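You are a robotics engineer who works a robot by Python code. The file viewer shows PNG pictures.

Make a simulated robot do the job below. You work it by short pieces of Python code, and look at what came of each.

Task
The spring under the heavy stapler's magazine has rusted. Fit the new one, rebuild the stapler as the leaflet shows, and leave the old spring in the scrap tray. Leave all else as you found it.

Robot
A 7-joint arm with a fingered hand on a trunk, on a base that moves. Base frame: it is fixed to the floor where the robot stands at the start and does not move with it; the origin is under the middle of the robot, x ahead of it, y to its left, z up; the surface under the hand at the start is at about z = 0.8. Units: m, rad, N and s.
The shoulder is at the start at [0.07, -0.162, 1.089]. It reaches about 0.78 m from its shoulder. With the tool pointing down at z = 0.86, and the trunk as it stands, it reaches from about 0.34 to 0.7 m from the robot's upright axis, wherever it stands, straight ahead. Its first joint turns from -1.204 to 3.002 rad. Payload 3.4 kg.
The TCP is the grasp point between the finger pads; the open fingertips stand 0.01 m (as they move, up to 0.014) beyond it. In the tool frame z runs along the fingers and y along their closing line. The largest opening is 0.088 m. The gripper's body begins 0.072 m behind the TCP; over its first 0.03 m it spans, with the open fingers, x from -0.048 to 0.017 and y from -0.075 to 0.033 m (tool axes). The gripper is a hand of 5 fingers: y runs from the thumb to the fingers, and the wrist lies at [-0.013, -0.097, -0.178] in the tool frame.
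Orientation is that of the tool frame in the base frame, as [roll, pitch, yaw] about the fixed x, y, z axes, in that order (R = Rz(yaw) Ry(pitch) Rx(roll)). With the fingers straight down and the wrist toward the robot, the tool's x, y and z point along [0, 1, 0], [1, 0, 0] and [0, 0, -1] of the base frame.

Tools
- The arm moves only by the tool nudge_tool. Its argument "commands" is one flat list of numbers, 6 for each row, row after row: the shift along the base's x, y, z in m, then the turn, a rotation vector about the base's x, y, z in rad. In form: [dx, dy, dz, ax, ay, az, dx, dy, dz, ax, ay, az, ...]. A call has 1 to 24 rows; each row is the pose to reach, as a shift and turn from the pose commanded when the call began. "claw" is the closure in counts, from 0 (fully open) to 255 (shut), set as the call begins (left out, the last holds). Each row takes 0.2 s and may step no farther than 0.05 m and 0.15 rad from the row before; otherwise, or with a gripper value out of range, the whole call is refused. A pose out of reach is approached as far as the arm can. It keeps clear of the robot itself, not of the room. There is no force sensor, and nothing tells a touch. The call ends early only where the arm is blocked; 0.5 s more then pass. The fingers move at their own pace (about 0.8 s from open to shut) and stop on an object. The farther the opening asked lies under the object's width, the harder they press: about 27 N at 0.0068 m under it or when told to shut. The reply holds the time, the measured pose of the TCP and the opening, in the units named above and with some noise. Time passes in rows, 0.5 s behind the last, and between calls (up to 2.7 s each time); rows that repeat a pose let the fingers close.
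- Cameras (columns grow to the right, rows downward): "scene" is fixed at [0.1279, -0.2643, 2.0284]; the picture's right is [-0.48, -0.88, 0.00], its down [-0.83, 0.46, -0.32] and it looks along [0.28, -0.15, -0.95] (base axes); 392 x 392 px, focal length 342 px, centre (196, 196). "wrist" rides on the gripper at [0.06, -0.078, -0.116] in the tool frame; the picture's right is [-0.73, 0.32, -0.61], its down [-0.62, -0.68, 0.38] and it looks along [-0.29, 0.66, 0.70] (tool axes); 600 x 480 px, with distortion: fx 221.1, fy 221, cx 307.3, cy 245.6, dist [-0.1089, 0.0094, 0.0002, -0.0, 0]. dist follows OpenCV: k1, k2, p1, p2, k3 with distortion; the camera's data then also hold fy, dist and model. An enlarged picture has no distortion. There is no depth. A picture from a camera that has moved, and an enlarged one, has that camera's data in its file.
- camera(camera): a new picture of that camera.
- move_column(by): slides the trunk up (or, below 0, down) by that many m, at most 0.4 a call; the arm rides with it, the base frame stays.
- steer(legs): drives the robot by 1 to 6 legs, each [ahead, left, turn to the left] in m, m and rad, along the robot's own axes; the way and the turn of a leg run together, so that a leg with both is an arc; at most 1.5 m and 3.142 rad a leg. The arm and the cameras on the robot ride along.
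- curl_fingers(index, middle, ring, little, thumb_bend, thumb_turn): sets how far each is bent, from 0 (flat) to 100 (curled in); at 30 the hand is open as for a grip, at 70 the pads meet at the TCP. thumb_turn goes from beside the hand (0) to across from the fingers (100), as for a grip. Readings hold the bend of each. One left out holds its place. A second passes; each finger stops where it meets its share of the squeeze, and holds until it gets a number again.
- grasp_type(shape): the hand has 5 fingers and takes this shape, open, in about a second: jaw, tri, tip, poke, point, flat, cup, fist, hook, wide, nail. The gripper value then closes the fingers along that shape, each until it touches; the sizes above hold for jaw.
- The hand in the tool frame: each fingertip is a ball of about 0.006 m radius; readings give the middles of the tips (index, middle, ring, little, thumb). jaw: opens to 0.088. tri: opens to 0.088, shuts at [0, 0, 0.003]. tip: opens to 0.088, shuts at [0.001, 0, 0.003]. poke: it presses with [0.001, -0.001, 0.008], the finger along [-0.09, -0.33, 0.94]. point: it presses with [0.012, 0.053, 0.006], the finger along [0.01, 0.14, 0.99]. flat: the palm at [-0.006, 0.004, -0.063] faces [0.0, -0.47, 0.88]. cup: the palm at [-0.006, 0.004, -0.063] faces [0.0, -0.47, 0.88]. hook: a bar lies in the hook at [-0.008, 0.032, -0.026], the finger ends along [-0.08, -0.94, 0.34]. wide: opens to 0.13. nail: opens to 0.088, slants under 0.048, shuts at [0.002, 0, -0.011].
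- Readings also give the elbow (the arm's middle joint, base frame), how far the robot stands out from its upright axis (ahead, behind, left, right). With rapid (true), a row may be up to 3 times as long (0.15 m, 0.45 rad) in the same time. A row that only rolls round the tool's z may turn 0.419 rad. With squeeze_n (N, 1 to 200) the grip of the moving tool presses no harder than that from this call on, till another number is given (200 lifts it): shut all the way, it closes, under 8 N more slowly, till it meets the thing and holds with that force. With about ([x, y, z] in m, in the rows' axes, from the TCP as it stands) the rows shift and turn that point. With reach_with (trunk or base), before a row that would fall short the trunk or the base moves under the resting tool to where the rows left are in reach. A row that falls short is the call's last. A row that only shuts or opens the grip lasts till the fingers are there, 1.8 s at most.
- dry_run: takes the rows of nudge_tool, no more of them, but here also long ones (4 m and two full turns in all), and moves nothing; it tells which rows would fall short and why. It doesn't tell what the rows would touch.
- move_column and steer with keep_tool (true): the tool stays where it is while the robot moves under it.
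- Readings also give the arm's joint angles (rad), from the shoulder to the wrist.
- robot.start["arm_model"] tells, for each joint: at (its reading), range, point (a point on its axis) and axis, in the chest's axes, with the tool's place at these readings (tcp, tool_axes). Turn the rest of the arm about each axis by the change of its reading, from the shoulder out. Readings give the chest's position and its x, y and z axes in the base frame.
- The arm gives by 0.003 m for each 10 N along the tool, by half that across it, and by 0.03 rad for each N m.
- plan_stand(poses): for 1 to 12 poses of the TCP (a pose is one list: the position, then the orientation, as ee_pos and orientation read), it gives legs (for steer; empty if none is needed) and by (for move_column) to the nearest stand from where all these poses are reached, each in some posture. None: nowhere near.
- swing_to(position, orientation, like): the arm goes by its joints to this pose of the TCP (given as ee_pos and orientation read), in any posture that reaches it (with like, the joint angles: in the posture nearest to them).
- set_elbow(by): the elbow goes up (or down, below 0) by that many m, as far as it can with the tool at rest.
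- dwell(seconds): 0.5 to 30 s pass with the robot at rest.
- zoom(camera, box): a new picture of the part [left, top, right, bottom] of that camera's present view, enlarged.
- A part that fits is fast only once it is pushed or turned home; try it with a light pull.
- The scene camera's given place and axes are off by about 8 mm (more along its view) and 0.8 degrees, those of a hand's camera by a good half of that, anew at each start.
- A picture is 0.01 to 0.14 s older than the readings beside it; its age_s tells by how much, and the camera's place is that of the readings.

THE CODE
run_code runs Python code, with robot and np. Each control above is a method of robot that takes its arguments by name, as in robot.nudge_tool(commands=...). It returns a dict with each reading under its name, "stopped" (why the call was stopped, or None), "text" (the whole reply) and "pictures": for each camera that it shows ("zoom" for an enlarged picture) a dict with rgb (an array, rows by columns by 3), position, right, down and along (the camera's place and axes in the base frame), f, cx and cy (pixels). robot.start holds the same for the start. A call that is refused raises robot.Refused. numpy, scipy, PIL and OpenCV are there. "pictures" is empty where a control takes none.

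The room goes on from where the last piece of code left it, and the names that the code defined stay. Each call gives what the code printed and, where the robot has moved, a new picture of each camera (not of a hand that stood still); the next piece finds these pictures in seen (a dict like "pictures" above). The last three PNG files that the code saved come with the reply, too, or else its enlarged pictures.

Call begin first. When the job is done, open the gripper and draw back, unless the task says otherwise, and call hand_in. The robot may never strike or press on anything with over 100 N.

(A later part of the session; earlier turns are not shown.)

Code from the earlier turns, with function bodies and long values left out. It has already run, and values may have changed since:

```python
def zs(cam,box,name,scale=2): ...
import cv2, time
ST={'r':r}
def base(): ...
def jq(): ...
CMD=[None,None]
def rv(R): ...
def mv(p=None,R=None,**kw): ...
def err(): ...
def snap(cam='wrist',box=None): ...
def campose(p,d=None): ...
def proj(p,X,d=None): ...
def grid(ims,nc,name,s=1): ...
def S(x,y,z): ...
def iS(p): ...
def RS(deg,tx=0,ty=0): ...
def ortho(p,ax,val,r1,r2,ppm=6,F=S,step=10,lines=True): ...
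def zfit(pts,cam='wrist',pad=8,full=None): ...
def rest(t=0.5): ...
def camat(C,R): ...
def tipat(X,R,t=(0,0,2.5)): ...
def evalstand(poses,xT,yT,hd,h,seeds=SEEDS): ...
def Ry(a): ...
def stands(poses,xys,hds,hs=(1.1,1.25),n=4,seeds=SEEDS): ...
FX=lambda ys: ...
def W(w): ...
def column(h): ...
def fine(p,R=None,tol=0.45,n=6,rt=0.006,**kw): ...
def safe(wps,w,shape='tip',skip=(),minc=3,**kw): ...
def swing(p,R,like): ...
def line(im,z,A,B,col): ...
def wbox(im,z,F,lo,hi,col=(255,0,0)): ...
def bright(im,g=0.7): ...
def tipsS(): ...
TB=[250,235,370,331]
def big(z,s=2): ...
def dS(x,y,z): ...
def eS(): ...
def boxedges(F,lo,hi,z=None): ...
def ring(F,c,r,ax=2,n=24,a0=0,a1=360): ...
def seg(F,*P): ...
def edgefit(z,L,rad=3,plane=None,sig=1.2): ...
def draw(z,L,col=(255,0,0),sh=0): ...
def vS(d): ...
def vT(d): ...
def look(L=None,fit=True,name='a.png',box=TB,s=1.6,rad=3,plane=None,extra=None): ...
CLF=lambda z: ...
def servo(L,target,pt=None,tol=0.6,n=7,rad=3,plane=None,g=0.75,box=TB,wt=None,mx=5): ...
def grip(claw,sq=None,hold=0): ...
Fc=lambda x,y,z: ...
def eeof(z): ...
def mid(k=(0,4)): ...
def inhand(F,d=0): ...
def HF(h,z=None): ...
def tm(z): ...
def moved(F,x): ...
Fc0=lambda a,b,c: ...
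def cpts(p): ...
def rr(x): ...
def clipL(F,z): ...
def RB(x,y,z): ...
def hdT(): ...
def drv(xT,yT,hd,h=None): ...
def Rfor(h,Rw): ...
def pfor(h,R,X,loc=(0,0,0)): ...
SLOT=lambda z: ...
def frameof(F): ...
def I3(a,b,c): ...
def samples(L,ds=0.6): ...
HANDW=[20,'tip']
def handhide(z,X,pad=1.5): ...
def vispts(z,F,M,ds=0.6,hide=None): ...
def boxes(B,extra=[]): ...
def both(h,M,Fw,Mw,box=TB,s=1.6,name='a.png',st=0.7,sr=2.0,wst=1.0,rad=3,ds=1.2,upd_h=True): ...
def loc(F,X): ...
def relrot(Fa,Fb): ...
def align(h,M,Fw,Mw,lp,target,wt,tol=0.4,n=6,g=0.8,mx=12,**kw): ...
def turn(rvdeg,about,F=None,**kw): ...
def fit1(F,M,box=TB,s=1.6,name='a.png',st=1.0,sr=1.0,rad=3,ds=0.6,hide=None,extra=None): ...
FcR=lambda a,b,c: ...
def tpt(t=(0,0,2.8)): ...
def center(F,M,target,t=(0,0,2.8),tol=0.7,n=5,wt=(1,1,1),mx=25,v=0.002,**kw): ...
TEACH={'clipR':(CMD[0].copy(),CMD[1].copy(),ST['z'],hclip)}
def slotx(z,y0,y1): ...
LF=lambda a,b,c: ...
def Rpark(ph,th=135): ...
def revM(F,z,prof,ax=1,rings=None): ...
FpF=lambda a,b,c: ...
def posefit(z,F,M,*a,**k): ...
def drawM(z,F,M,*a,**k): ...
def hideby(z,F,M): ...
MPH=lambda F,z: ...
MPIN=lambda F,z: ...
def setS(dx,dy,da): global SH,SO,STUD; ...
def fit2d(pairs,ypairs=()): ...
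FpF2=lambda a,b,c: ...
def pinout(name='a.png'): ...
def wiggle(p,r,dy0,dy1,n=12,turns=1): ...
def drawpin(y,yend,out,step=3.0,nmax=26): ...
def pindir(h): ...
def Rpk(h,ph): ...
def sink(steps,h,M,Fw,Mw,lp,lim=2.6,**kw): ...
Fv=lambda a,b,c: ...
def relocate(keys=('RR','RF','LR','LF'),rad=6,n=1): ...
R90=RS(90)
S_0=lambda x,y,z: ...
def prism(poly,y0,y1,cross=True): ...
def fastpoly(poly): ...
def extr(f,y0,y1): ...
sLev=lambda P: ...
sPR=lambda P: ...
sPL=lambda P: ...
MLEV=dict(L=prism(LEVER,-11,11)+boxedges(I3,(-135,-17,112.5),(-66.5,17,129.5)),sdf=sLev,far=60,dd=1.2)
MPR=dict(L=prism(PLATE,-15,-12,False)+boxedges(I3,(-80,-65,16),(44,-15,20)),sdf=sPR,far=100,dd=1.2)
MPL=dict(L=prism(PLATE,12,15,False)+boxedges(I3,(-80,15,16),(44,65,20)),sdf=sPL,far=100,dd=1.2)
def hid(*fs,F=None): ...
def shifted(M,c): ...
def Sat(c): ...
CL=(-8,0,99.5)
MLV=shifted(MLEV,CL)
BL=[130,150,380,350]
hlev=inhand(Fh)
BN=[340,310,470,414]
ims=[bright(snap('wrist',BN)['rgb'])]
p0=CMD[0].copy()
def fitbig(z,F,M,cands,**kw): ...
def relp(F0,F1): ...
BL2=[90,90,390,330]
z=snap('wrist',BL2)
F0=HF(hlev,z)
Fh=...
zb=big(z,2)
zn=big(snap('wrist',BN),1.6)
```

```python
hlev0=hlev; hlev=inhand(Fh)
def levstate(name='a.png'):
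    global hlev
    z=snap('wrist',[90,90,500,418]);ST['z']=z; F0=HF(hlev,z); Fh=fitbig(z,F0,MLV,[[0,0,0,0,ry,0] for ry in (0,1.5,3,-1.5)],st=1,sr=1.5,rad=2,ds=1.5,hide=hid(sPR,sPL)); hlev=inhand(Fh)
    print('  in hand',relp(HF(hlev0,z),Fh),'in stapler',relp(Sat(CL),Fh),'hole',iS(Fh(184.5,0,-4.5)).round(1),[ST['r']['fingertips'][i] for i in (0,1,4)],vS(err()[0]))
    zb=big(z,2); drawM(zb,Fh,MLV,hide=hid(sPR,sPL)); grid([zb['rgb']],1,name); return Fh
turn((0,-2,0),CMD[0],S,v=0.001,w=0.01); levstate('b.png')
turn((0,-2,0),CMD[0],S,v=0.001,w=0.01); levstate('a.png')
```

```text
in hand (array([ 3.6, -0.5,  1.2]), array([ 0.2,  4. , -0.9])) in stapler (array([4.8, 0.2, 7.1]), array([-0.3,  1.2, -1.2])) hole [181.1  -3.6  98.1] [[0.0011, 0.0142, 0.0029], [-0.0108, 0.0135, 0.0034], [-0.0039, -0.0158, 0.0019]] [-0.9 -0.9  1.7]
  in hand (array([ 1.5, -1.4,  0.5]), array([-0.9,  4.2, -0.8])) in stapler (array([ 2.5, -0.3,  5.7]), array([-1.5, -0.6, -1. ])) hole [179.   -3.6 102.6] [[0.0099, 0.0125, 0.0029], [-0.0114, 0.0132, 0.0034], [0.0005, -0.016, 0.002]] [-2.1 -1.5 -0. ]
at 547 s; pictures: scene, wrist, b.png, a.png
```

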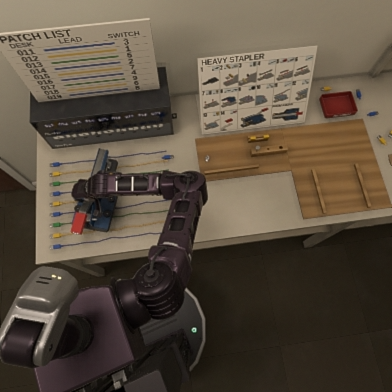

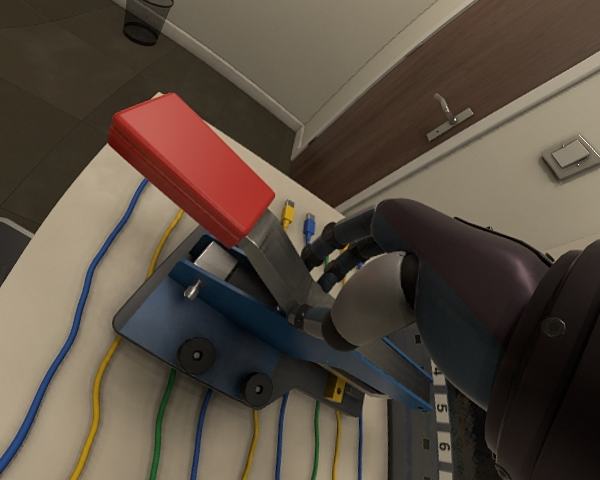

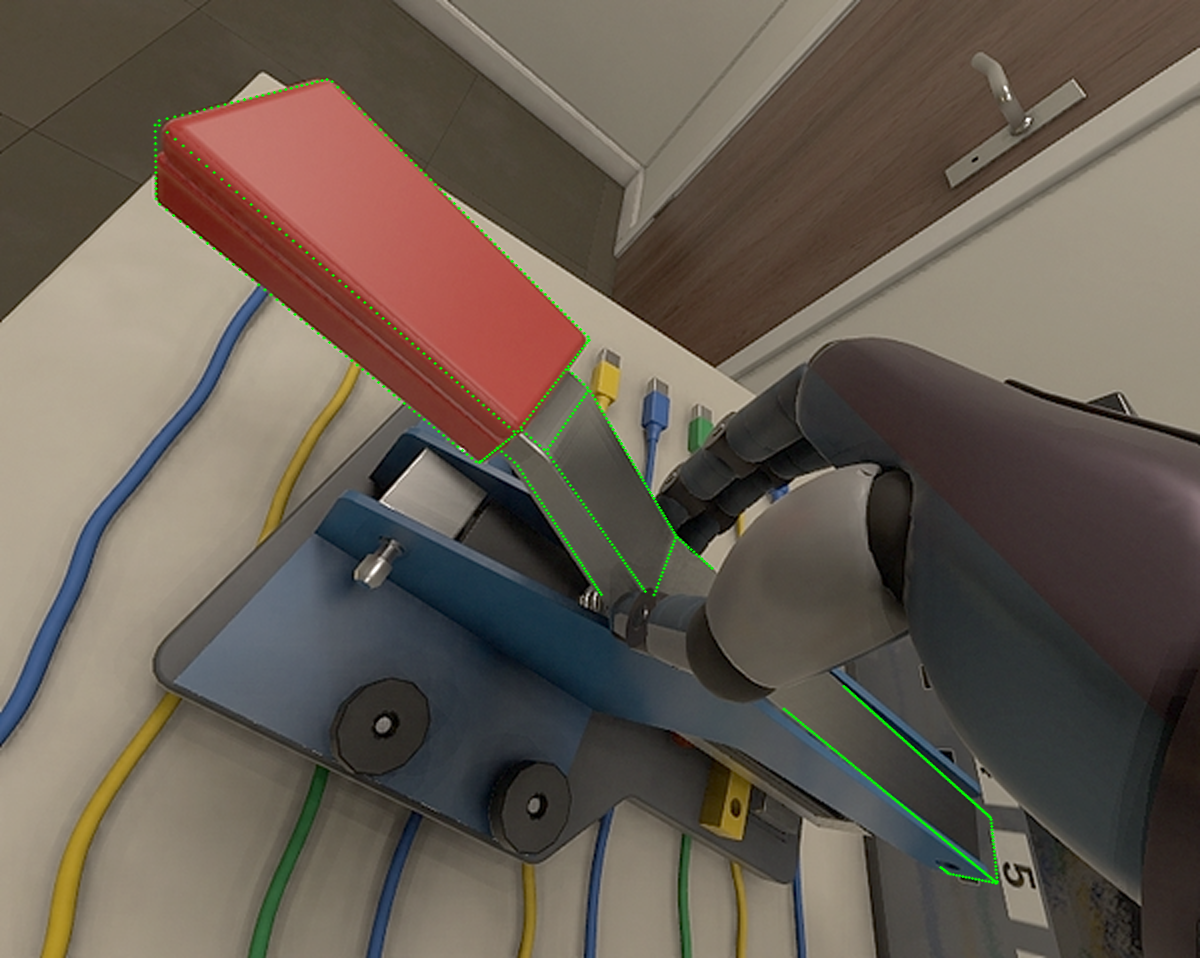

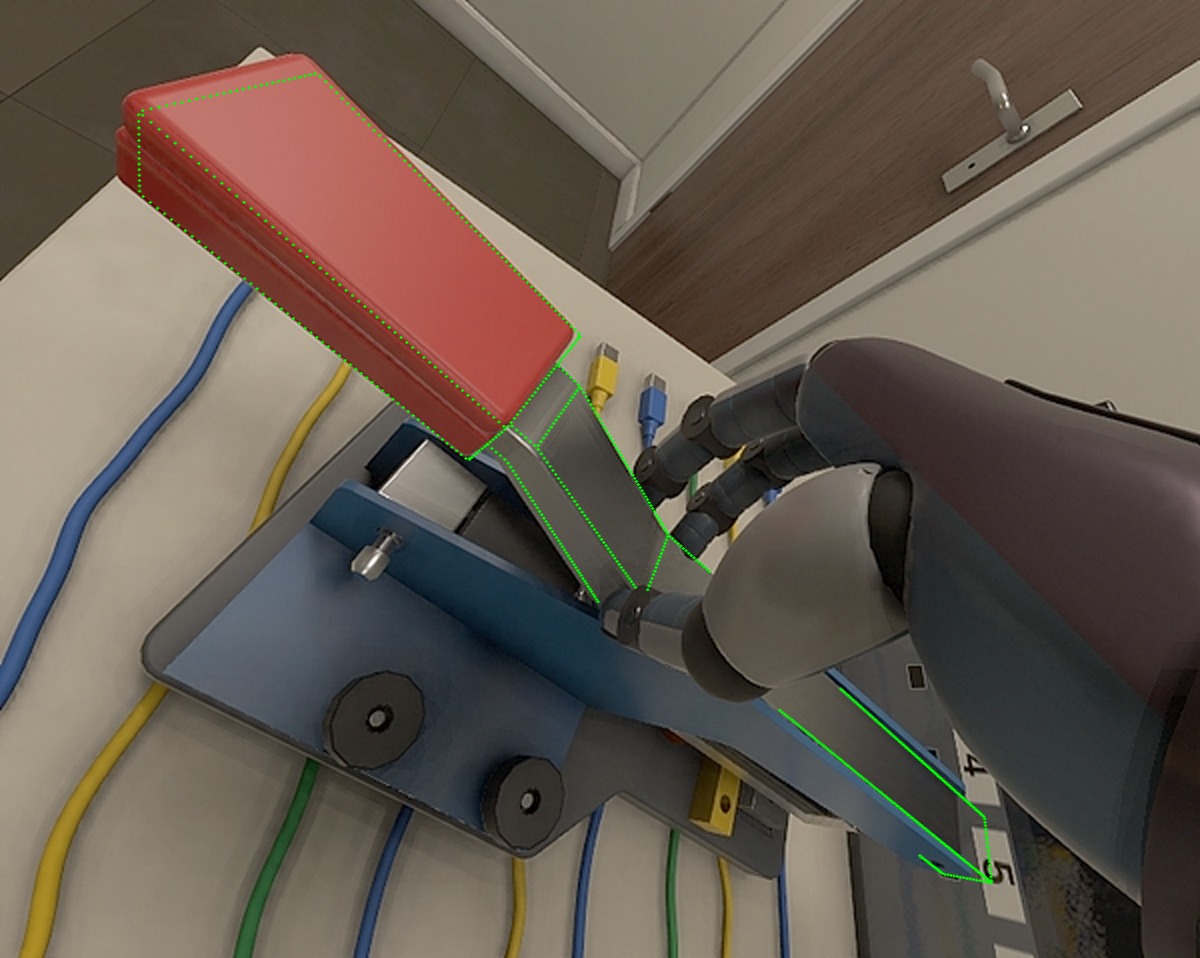

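```python
turn((0,4,0),CMD[0],S,v=0.001,w=0.02); mv(CMD[0]+[0,0,0.005],v=0.001); Fh=levstate('b.png')
z=snap('wrist',[250,270,340,342]); grid([ortho(z,'y',0,(-35,15),(55,100),18,step=5)],1,'a.png'); print(iS(campose(z)[0]))
```

```text
in hand (array([ 1.7, -1.2,  0.4]), array([-1.3,  3.9, -0.8])) in stapler (array([ 2.3, -1.3, 11.9]), array([-2. ,  3. , -1.3])) hole [178.3  -5.8  97.5] [[0.0048, 0.0125, 0.0026], [-0.0114, 0.0132, 0.0034], [-0.0019, -0.0155, 0.0022]] [-2.4 -1.3 -0.4]
[-69.1014 -72.724  226.425 ]
at 550 s; pictures: scene, wrist, b.png, a.png
```

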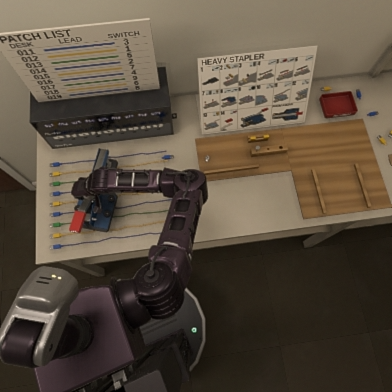

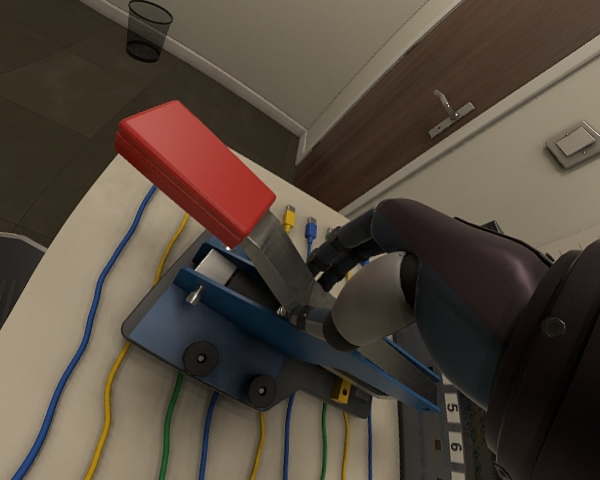

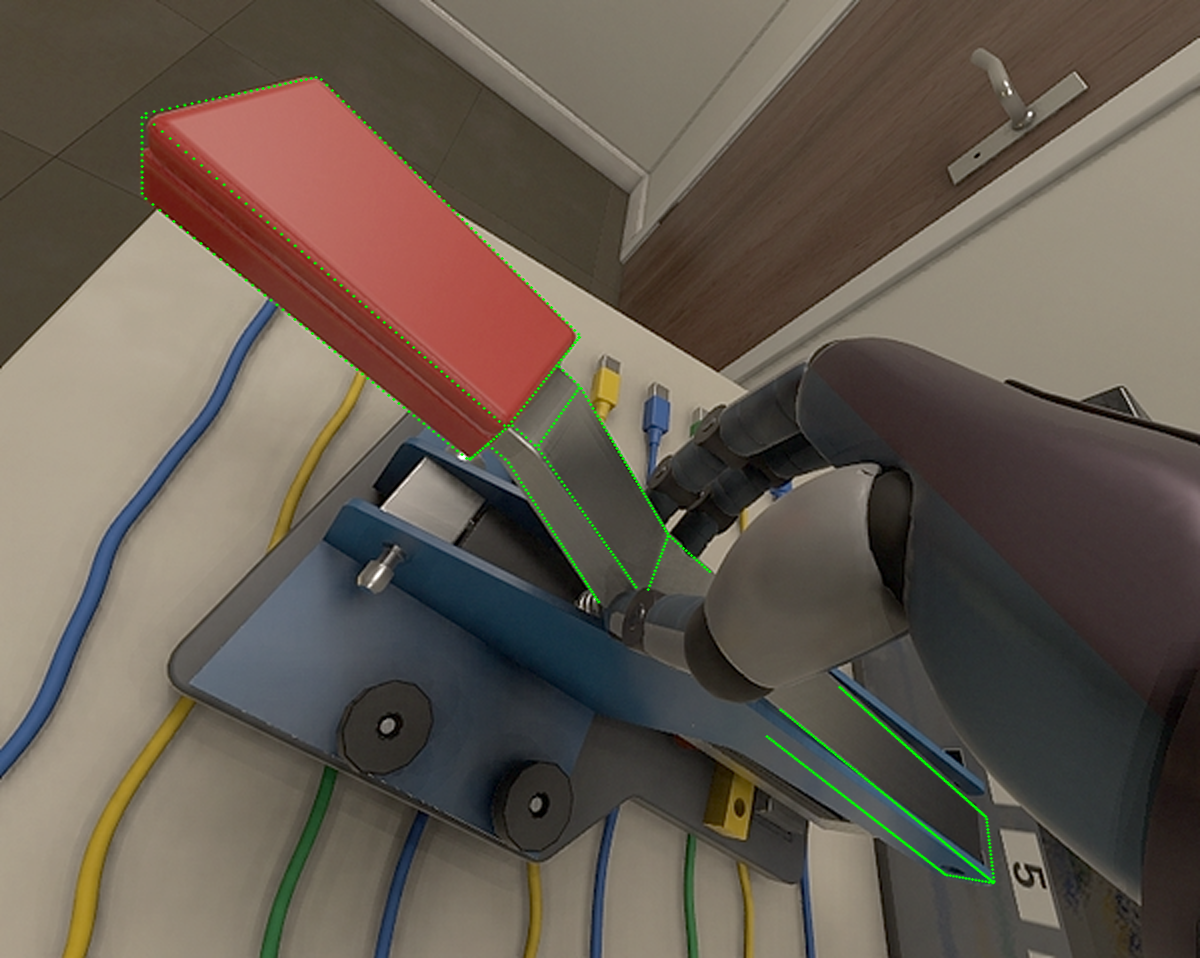

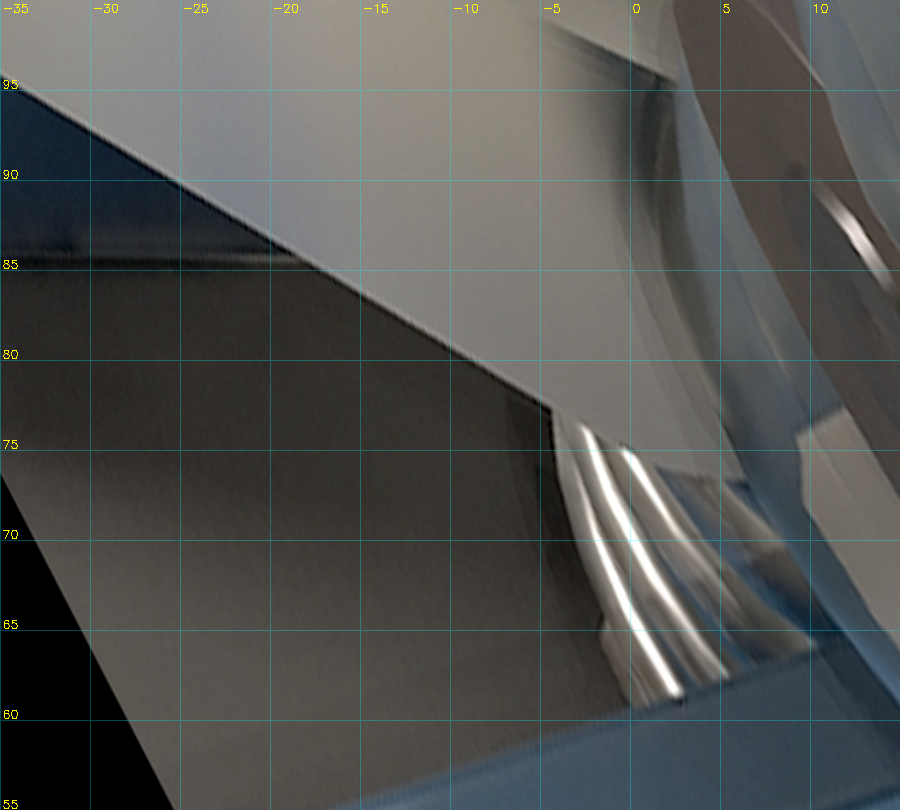

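```python
mv(CMD[0]+dS(-13,0,0),v=0.001); Fh=levstate('b.png')
mv(CMD[0]+dS(-13,0,0),v=0.001); Fh=levstate('b.png')
mv(CMD[0]+dS(0,0,-9),v=0.001); Fh=levstate('a.png')
grid([bright(snap('wrist',BN)['rgb'])],1,'c.png',1.4)
```

```text
in hand (array([ 2.7, -1.9,  0.7]), array([-1.3,  2.6, -0.6])) in stapler (array([-9.5, -1.6, 10. ]), array([-2. ,  1.7, -1.1])) hole [166.8  -5.5  99.7] [[0.0048, 0.0125, 0.0026], [-0.0116, 0.0138, 0.0029], [-0.0025, -0.0156, 0.0024]] [-1.4  0.1  0.6]
  in hand (array([ 1.6, -1.1,  1.6]), array([-1.7,  1.4, -0.4])) in stapler (array([-24.6,  -1.3,  12.6]), array([-2.5,  0.5, -0.8])) hole [151.8  -4.  106.1] [[0.0048, 0.0125, 0.0026], [-0.0116, 0.0138, 0.0029], [-0.0025, -0.0156, 0.0024]] [-0.7 -1.5  1.5]
  in hand (array([ 1.1, -3.5,  0.1]), array([-2.8, -0.3, -0.2])) in stapler (array([-23.5,  -2.8,   2.7]), array([-3.6, -1.3, -0.8])) hole [153.1  -5.6 102. ] [[0.0129, 0.0109, 0.0025], [-0.0071, 0.0122, 0.0023], [-0.0003, -0.0167, 0.0015]] [-0.8  0.1  0.1]
at 558 s; pictures: scene, wrist, b.png, a.png, c.png
```

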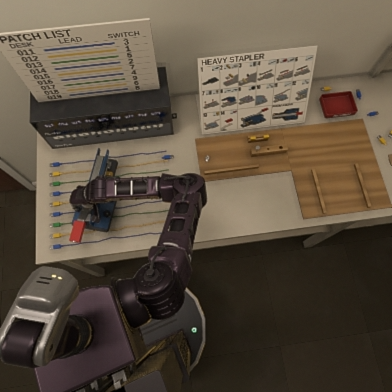

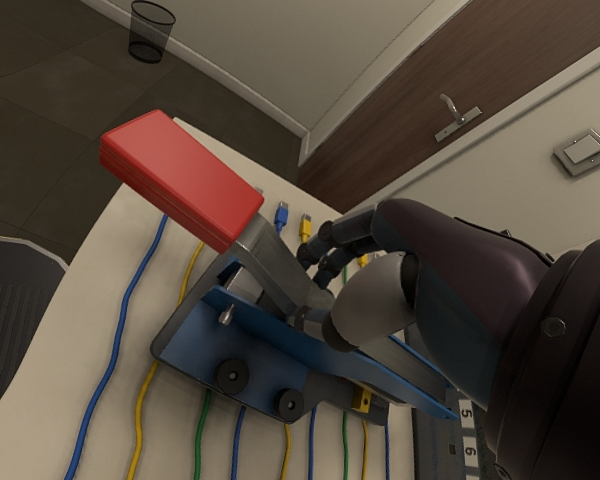

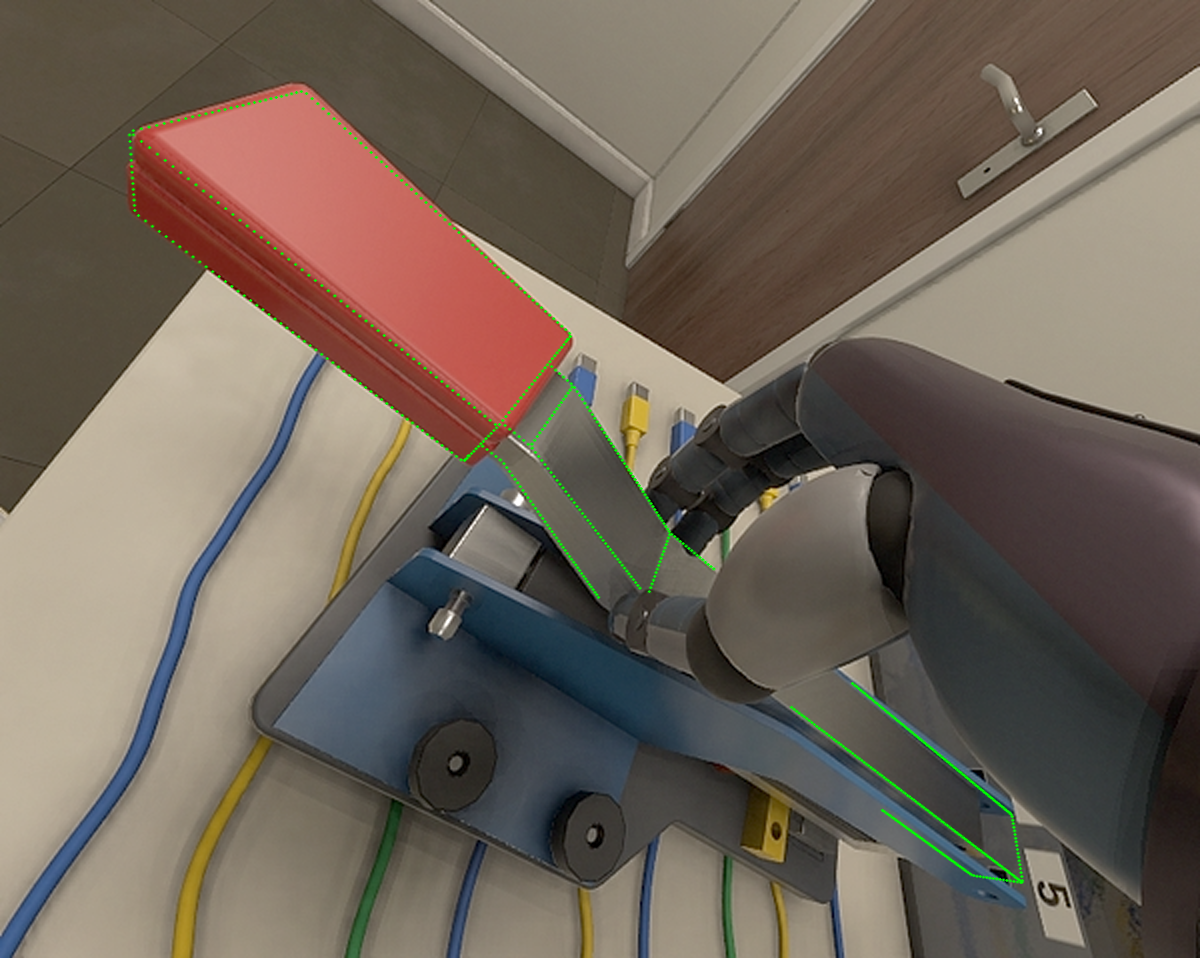

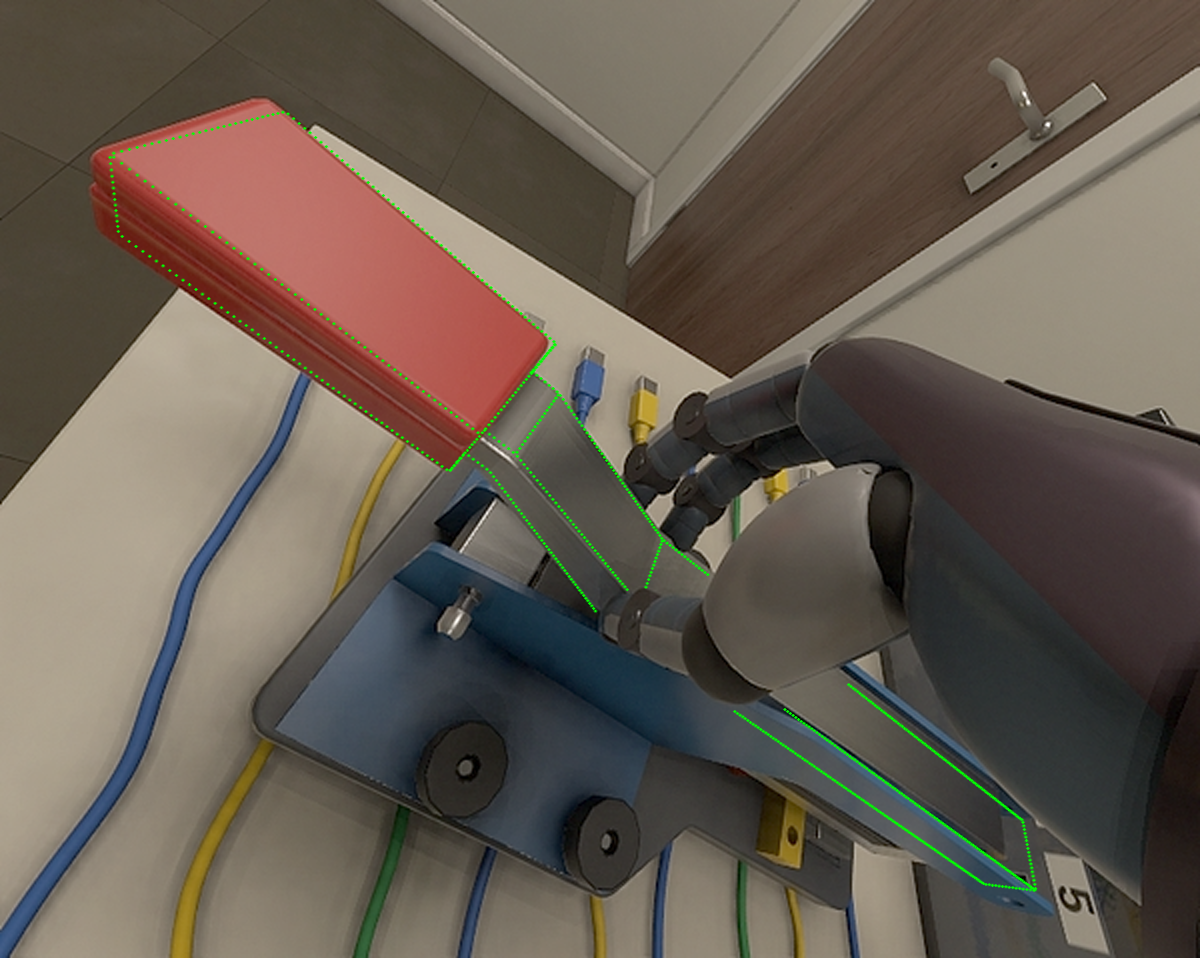

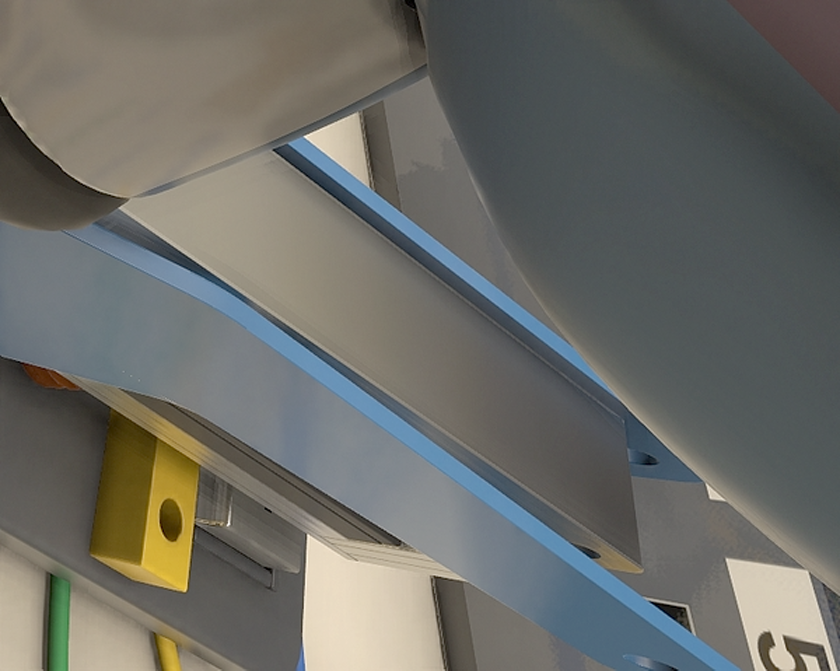

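```python
zn=big(snap('wrist',BN),2); ST['z']=zn; drawM(zn,S,MPR,(255,0,0)); drawM(zn,S,MPL,(255,255,0),hide=hid(sPR)); 
for zz_,col in ((104,(0,255,0)),(110,(0,255,255))): draw(zn,seg(S,(40,-11,zz_),(162,-11,zz_),(162,11,zz_),(40,11,zz_)),col)
grid([zn['rgb']],1,'a.png'); zs('scene',[62,140,127,205],'b.png',2.3)
```

```text
at 558 s; pictures: a.png, b.png
```

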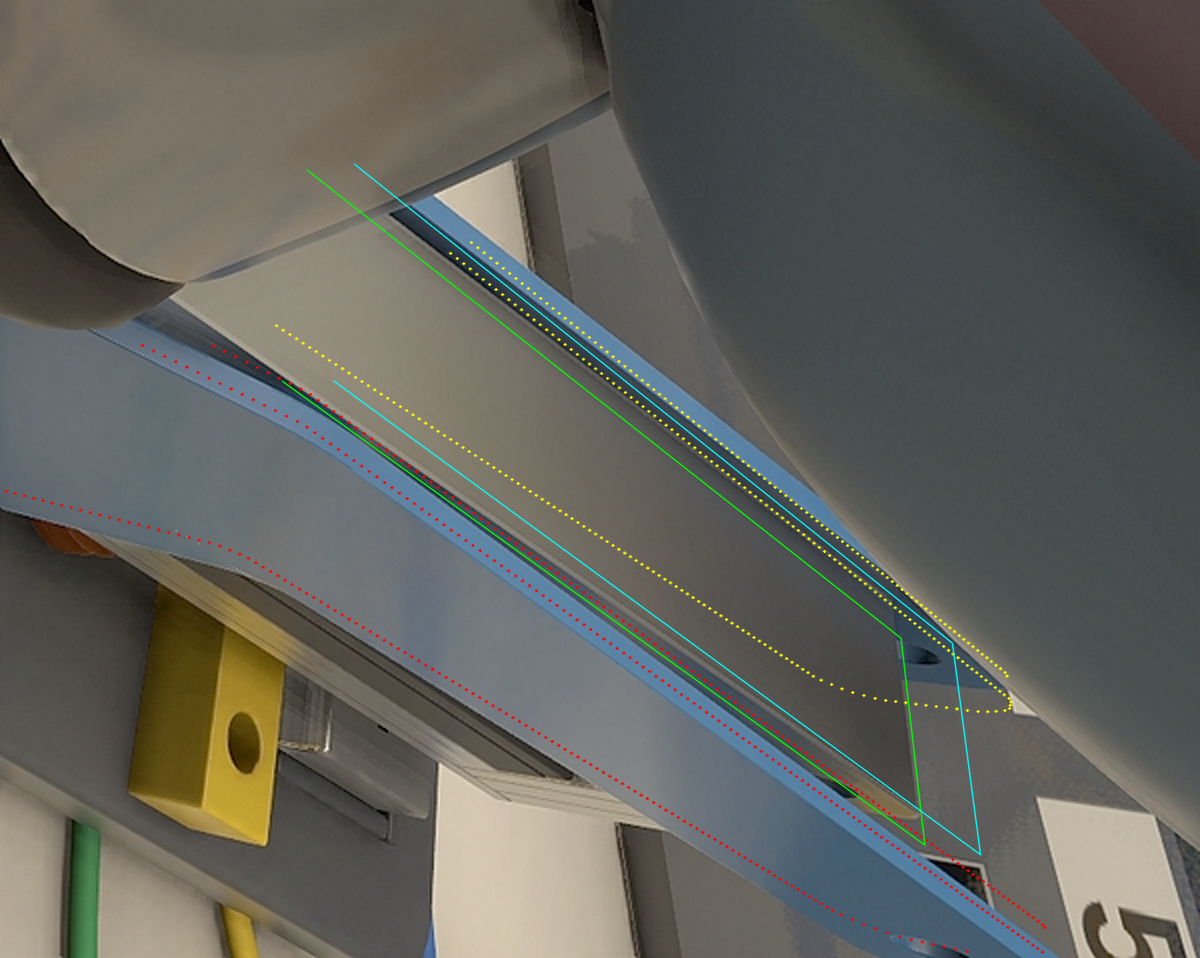

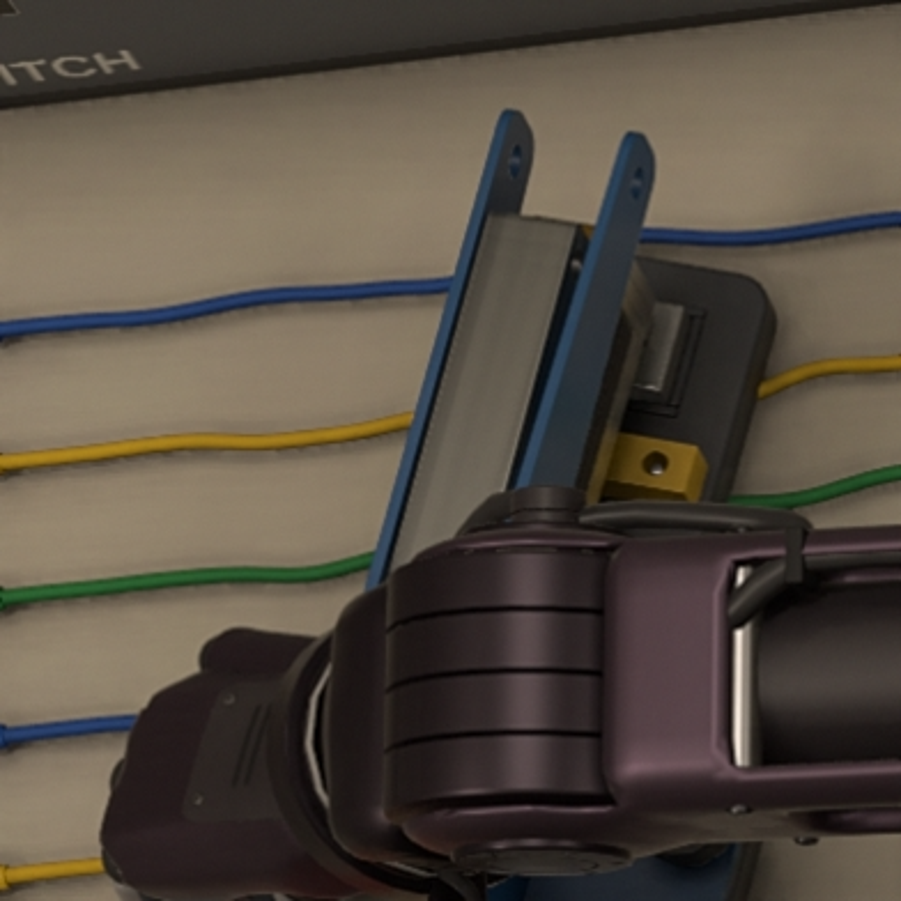

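```python
mv(CMD[0]+dS(0,0,-2),v=0.001); print(vS(err()[0])); grip(W(36),hold=2); HANDW[0]=36
mv(CMD[0]+dS(0,0,30),v=0.004)
R=RS(75,0,5); safe([(camat(S(40,-3,330),R),R)],36,'tri'); rest()
f=snap(); z=zfit([S(-170,0,130),S(195,0,105),S(0,70,20),S(0,-70,20)],full=f); z2=zfit([S(100,0,105),S(195,0,105)],full=f); z3=zfit([S(-85,-68,20),S(50,-68,20),S(-85,68,20),S(50,68,20)],full=f)
grid([ortho(z,'z',105,(-170,200),(-60,60),4)],1,'a.png'); grid([ortho(z2,'z',105,(100,200),(-30,30),10,step=5)],1,'b.png'); grid([ortho(z3,'z',20,(-100,60),(-75,75),6)],1,'c.png')
```

```text
[-0.8 -1.2  1. ]
grip 0.0357 [53.0, 54.0, 95.0, 97.0, 55.0, 100.0] [[0.0062, 0.0236, 0.003], [-0.0081, 0.0243, 0.0029], [0.001, -0.0254, 0.0029]]
at 564 s; pictures: scene, wrist, a.png, b.png, c.png
```

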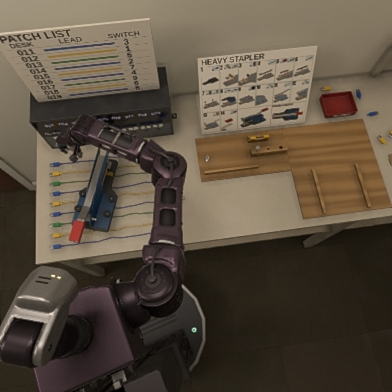

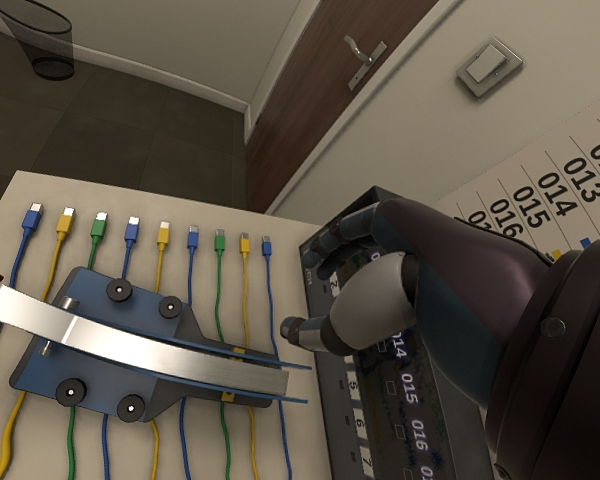

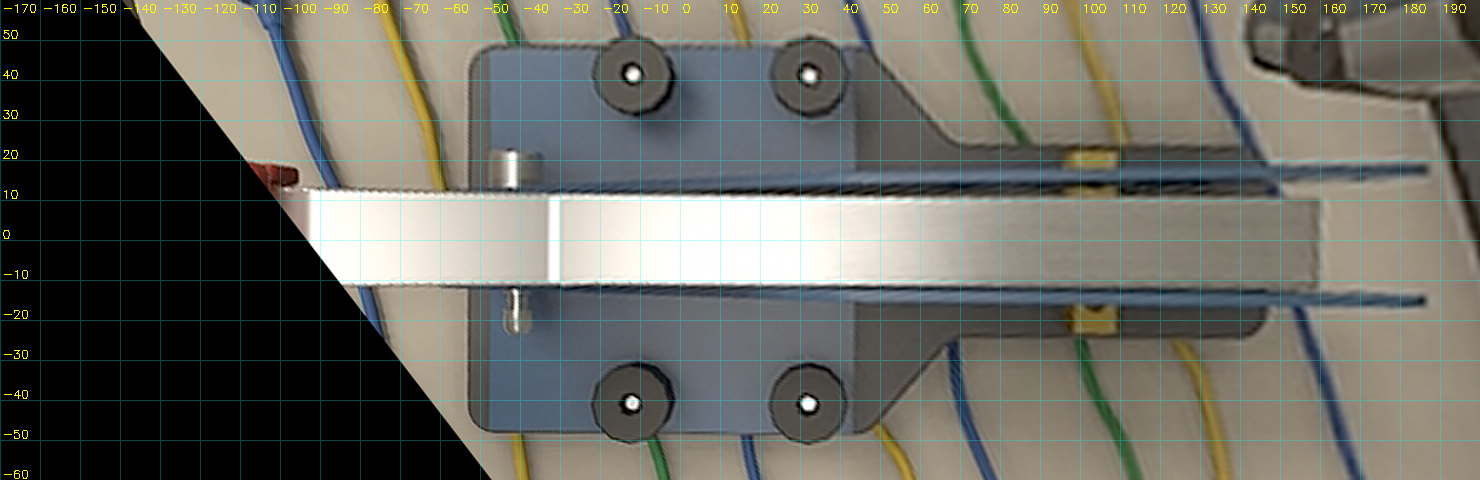

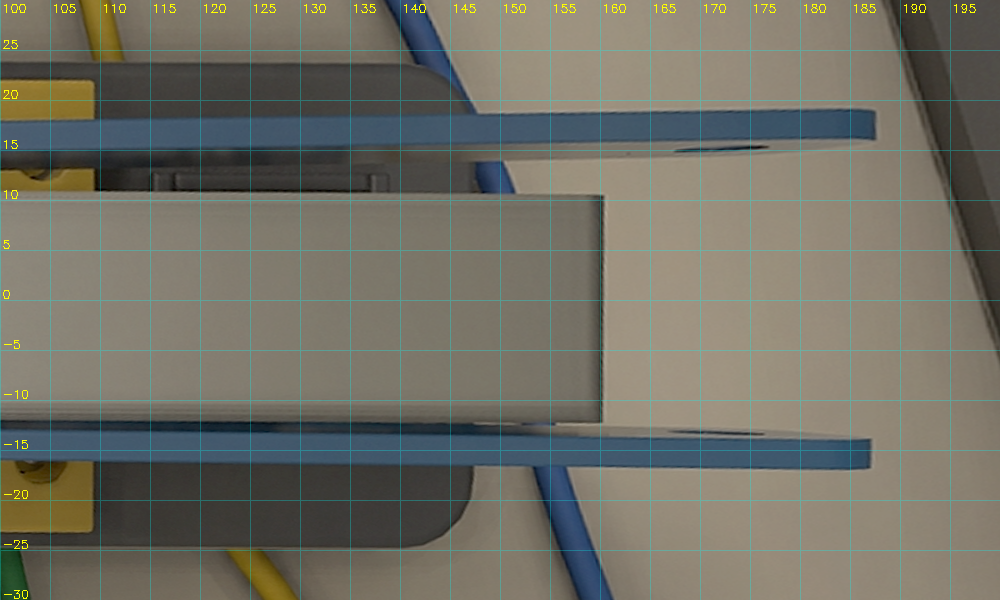

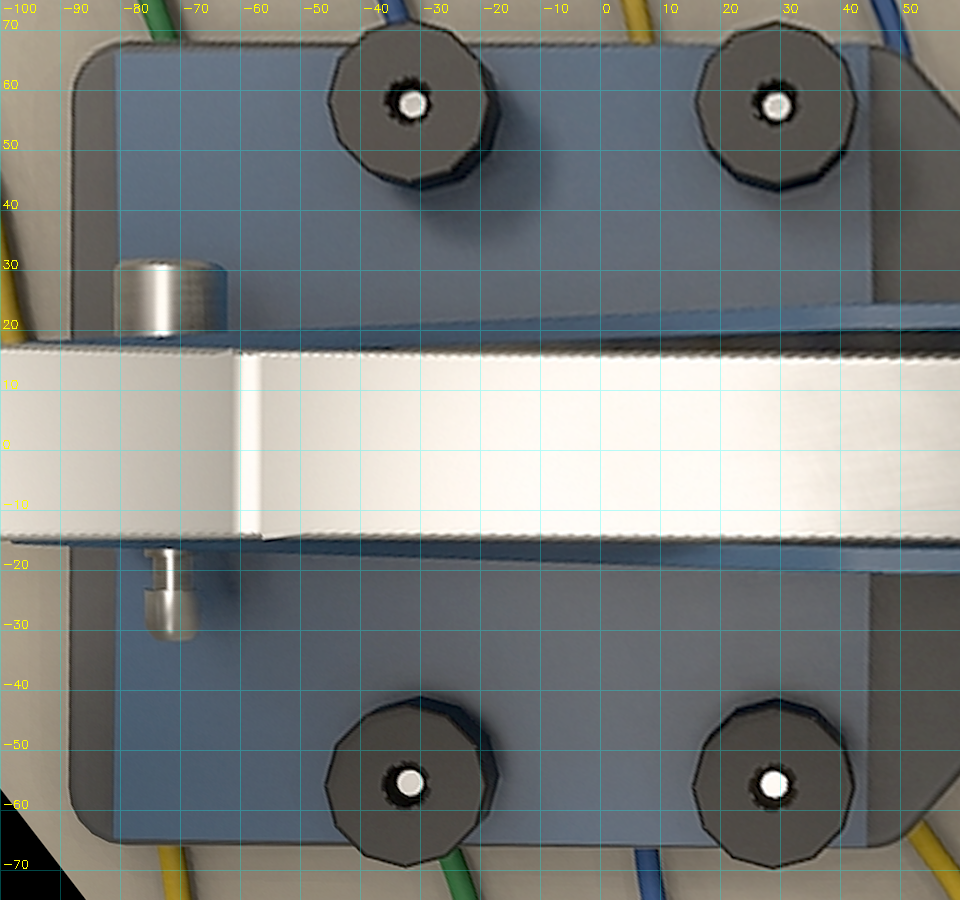

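```python
CL=(19,0,100.2); MLV=shifted(MLEV,CL); FL=Sat((-6,0,100.2))
safe([(tipat(S(20,0,200),R90),R90),(tipat(S(-6,0,125),R90),R90)],36,'tri')
Fh=center(FL,MLV,(0,0,10),n=2,box=BL2,sr=0.5,st=1,ds=1.5,hide=hid(sPR,sPL),mx=30,s=2,name=None)
ims=[ST['zb']['rgb']]
fine(tipat(S(-6,0,100.4),R90),R90,v=0.002,n=0); Fh=fit1(FL,MLV,box=BL2,sr=0.5,st=1,ds=1.5,hide=hid(sPR,sPL),s=2); print(ST['fit'],loc(Fh,tpt()),iS(tpt()),tipsS())
```

```text
c 0 [-2.4 -0.7 24. ] [ 2.4 -1.8  0.   1.  -0.9 -0.7]
  c 1 [1.2 1.3 8.6] [ 1.9 -1.4  2.   0.7 -0.9 -0.6]
[ 1.1 -1.5  1.3  1.7 -1.7 -1.7] [-0.7346  0.0513  0.4457] [ -5.6787  -1.3939 101.8864] [[-14.4  22.3 101.4]
 [ -0.1  23.  101.5]
 [ 13.1  -8.3 150.7]
 [ 21.7  -8.4 155.8]
 [ -9.1 -26.7 101.3]]
at 569 s; pictures: scene, wrist, a.png
```

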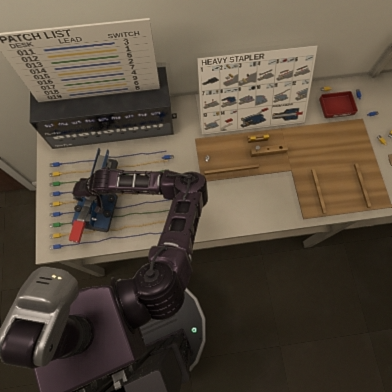

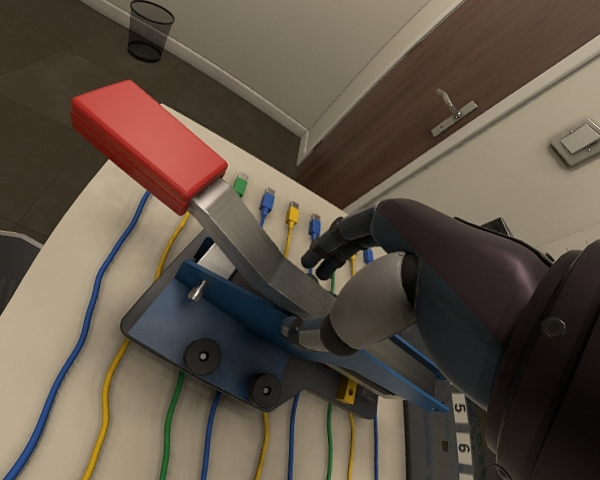

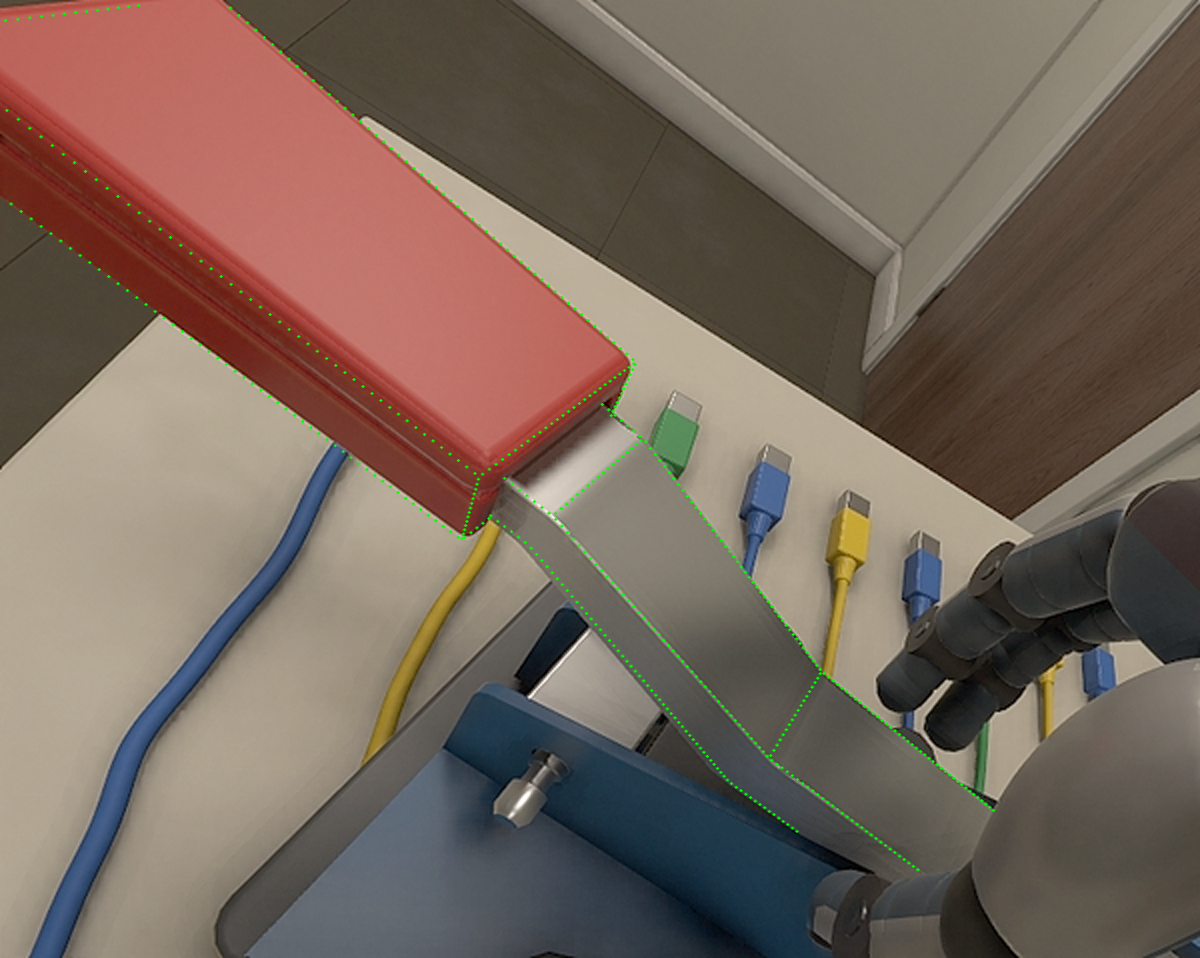

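```python
mv(CMD[0]+dS(0,0.5,-1.8),v=0.001); grip(255,sq=25,hold=2); HANDW[0]=20; print(tipsS())
BW=[50,60,500,420]
ims=[bright(snap('wrist',BW)['rgb'])]; ims2=[bright(snap('wrist',BN)['rgb'])]; p0=CMD[0].copy()
for dz in (6,14):
    mv(p0+[0,0,dz/1000],v=0.001); print(dz,vS(err()[0]),ST['r']['grip_width'],[ST['r']['fingertips'][i] for i in (0,1,4)]); ims.append(bright(snap('wrist',BW)['rgb'])); ims2.append(bright(snap('wrist',BN)['rgb']))
grid(ims+ims2,3,'a.png')
```

```text
grip 0.0158 [61.0, 60.0, 99.0, 100.0, 62.0, 100.0] [[0.0067, 0.0153, 0.0045], [-0.0079, 0.0175, 0.004], [0.0006, -0.0145, 0.0022]]
[[-15.8  14.9  98.8]
 [ -1.2  17.2  99.3]
 [ 11.9  -5.9 154.8]
 [ 20.6  -8.1 160. ]
 [ -9.6 -14.8 100.9]]
6 [-1.4 -2.4 -0.5] 0.0154 [[0.0067, 0.0153, 0.0045], [-0.0086, 0.0159, 0.0042], [0.0006, -0.0145, 0.0022]]
14 [-0.7 -1.1  0.2] 0.0143 [[0.0092, 0.0144, 0.0027], [-0.0079, 0.0147, 0.0023], [0.0006, -0.0145, 0.0022]]
at 575 s; pictures: scene, wrist, a.png
```

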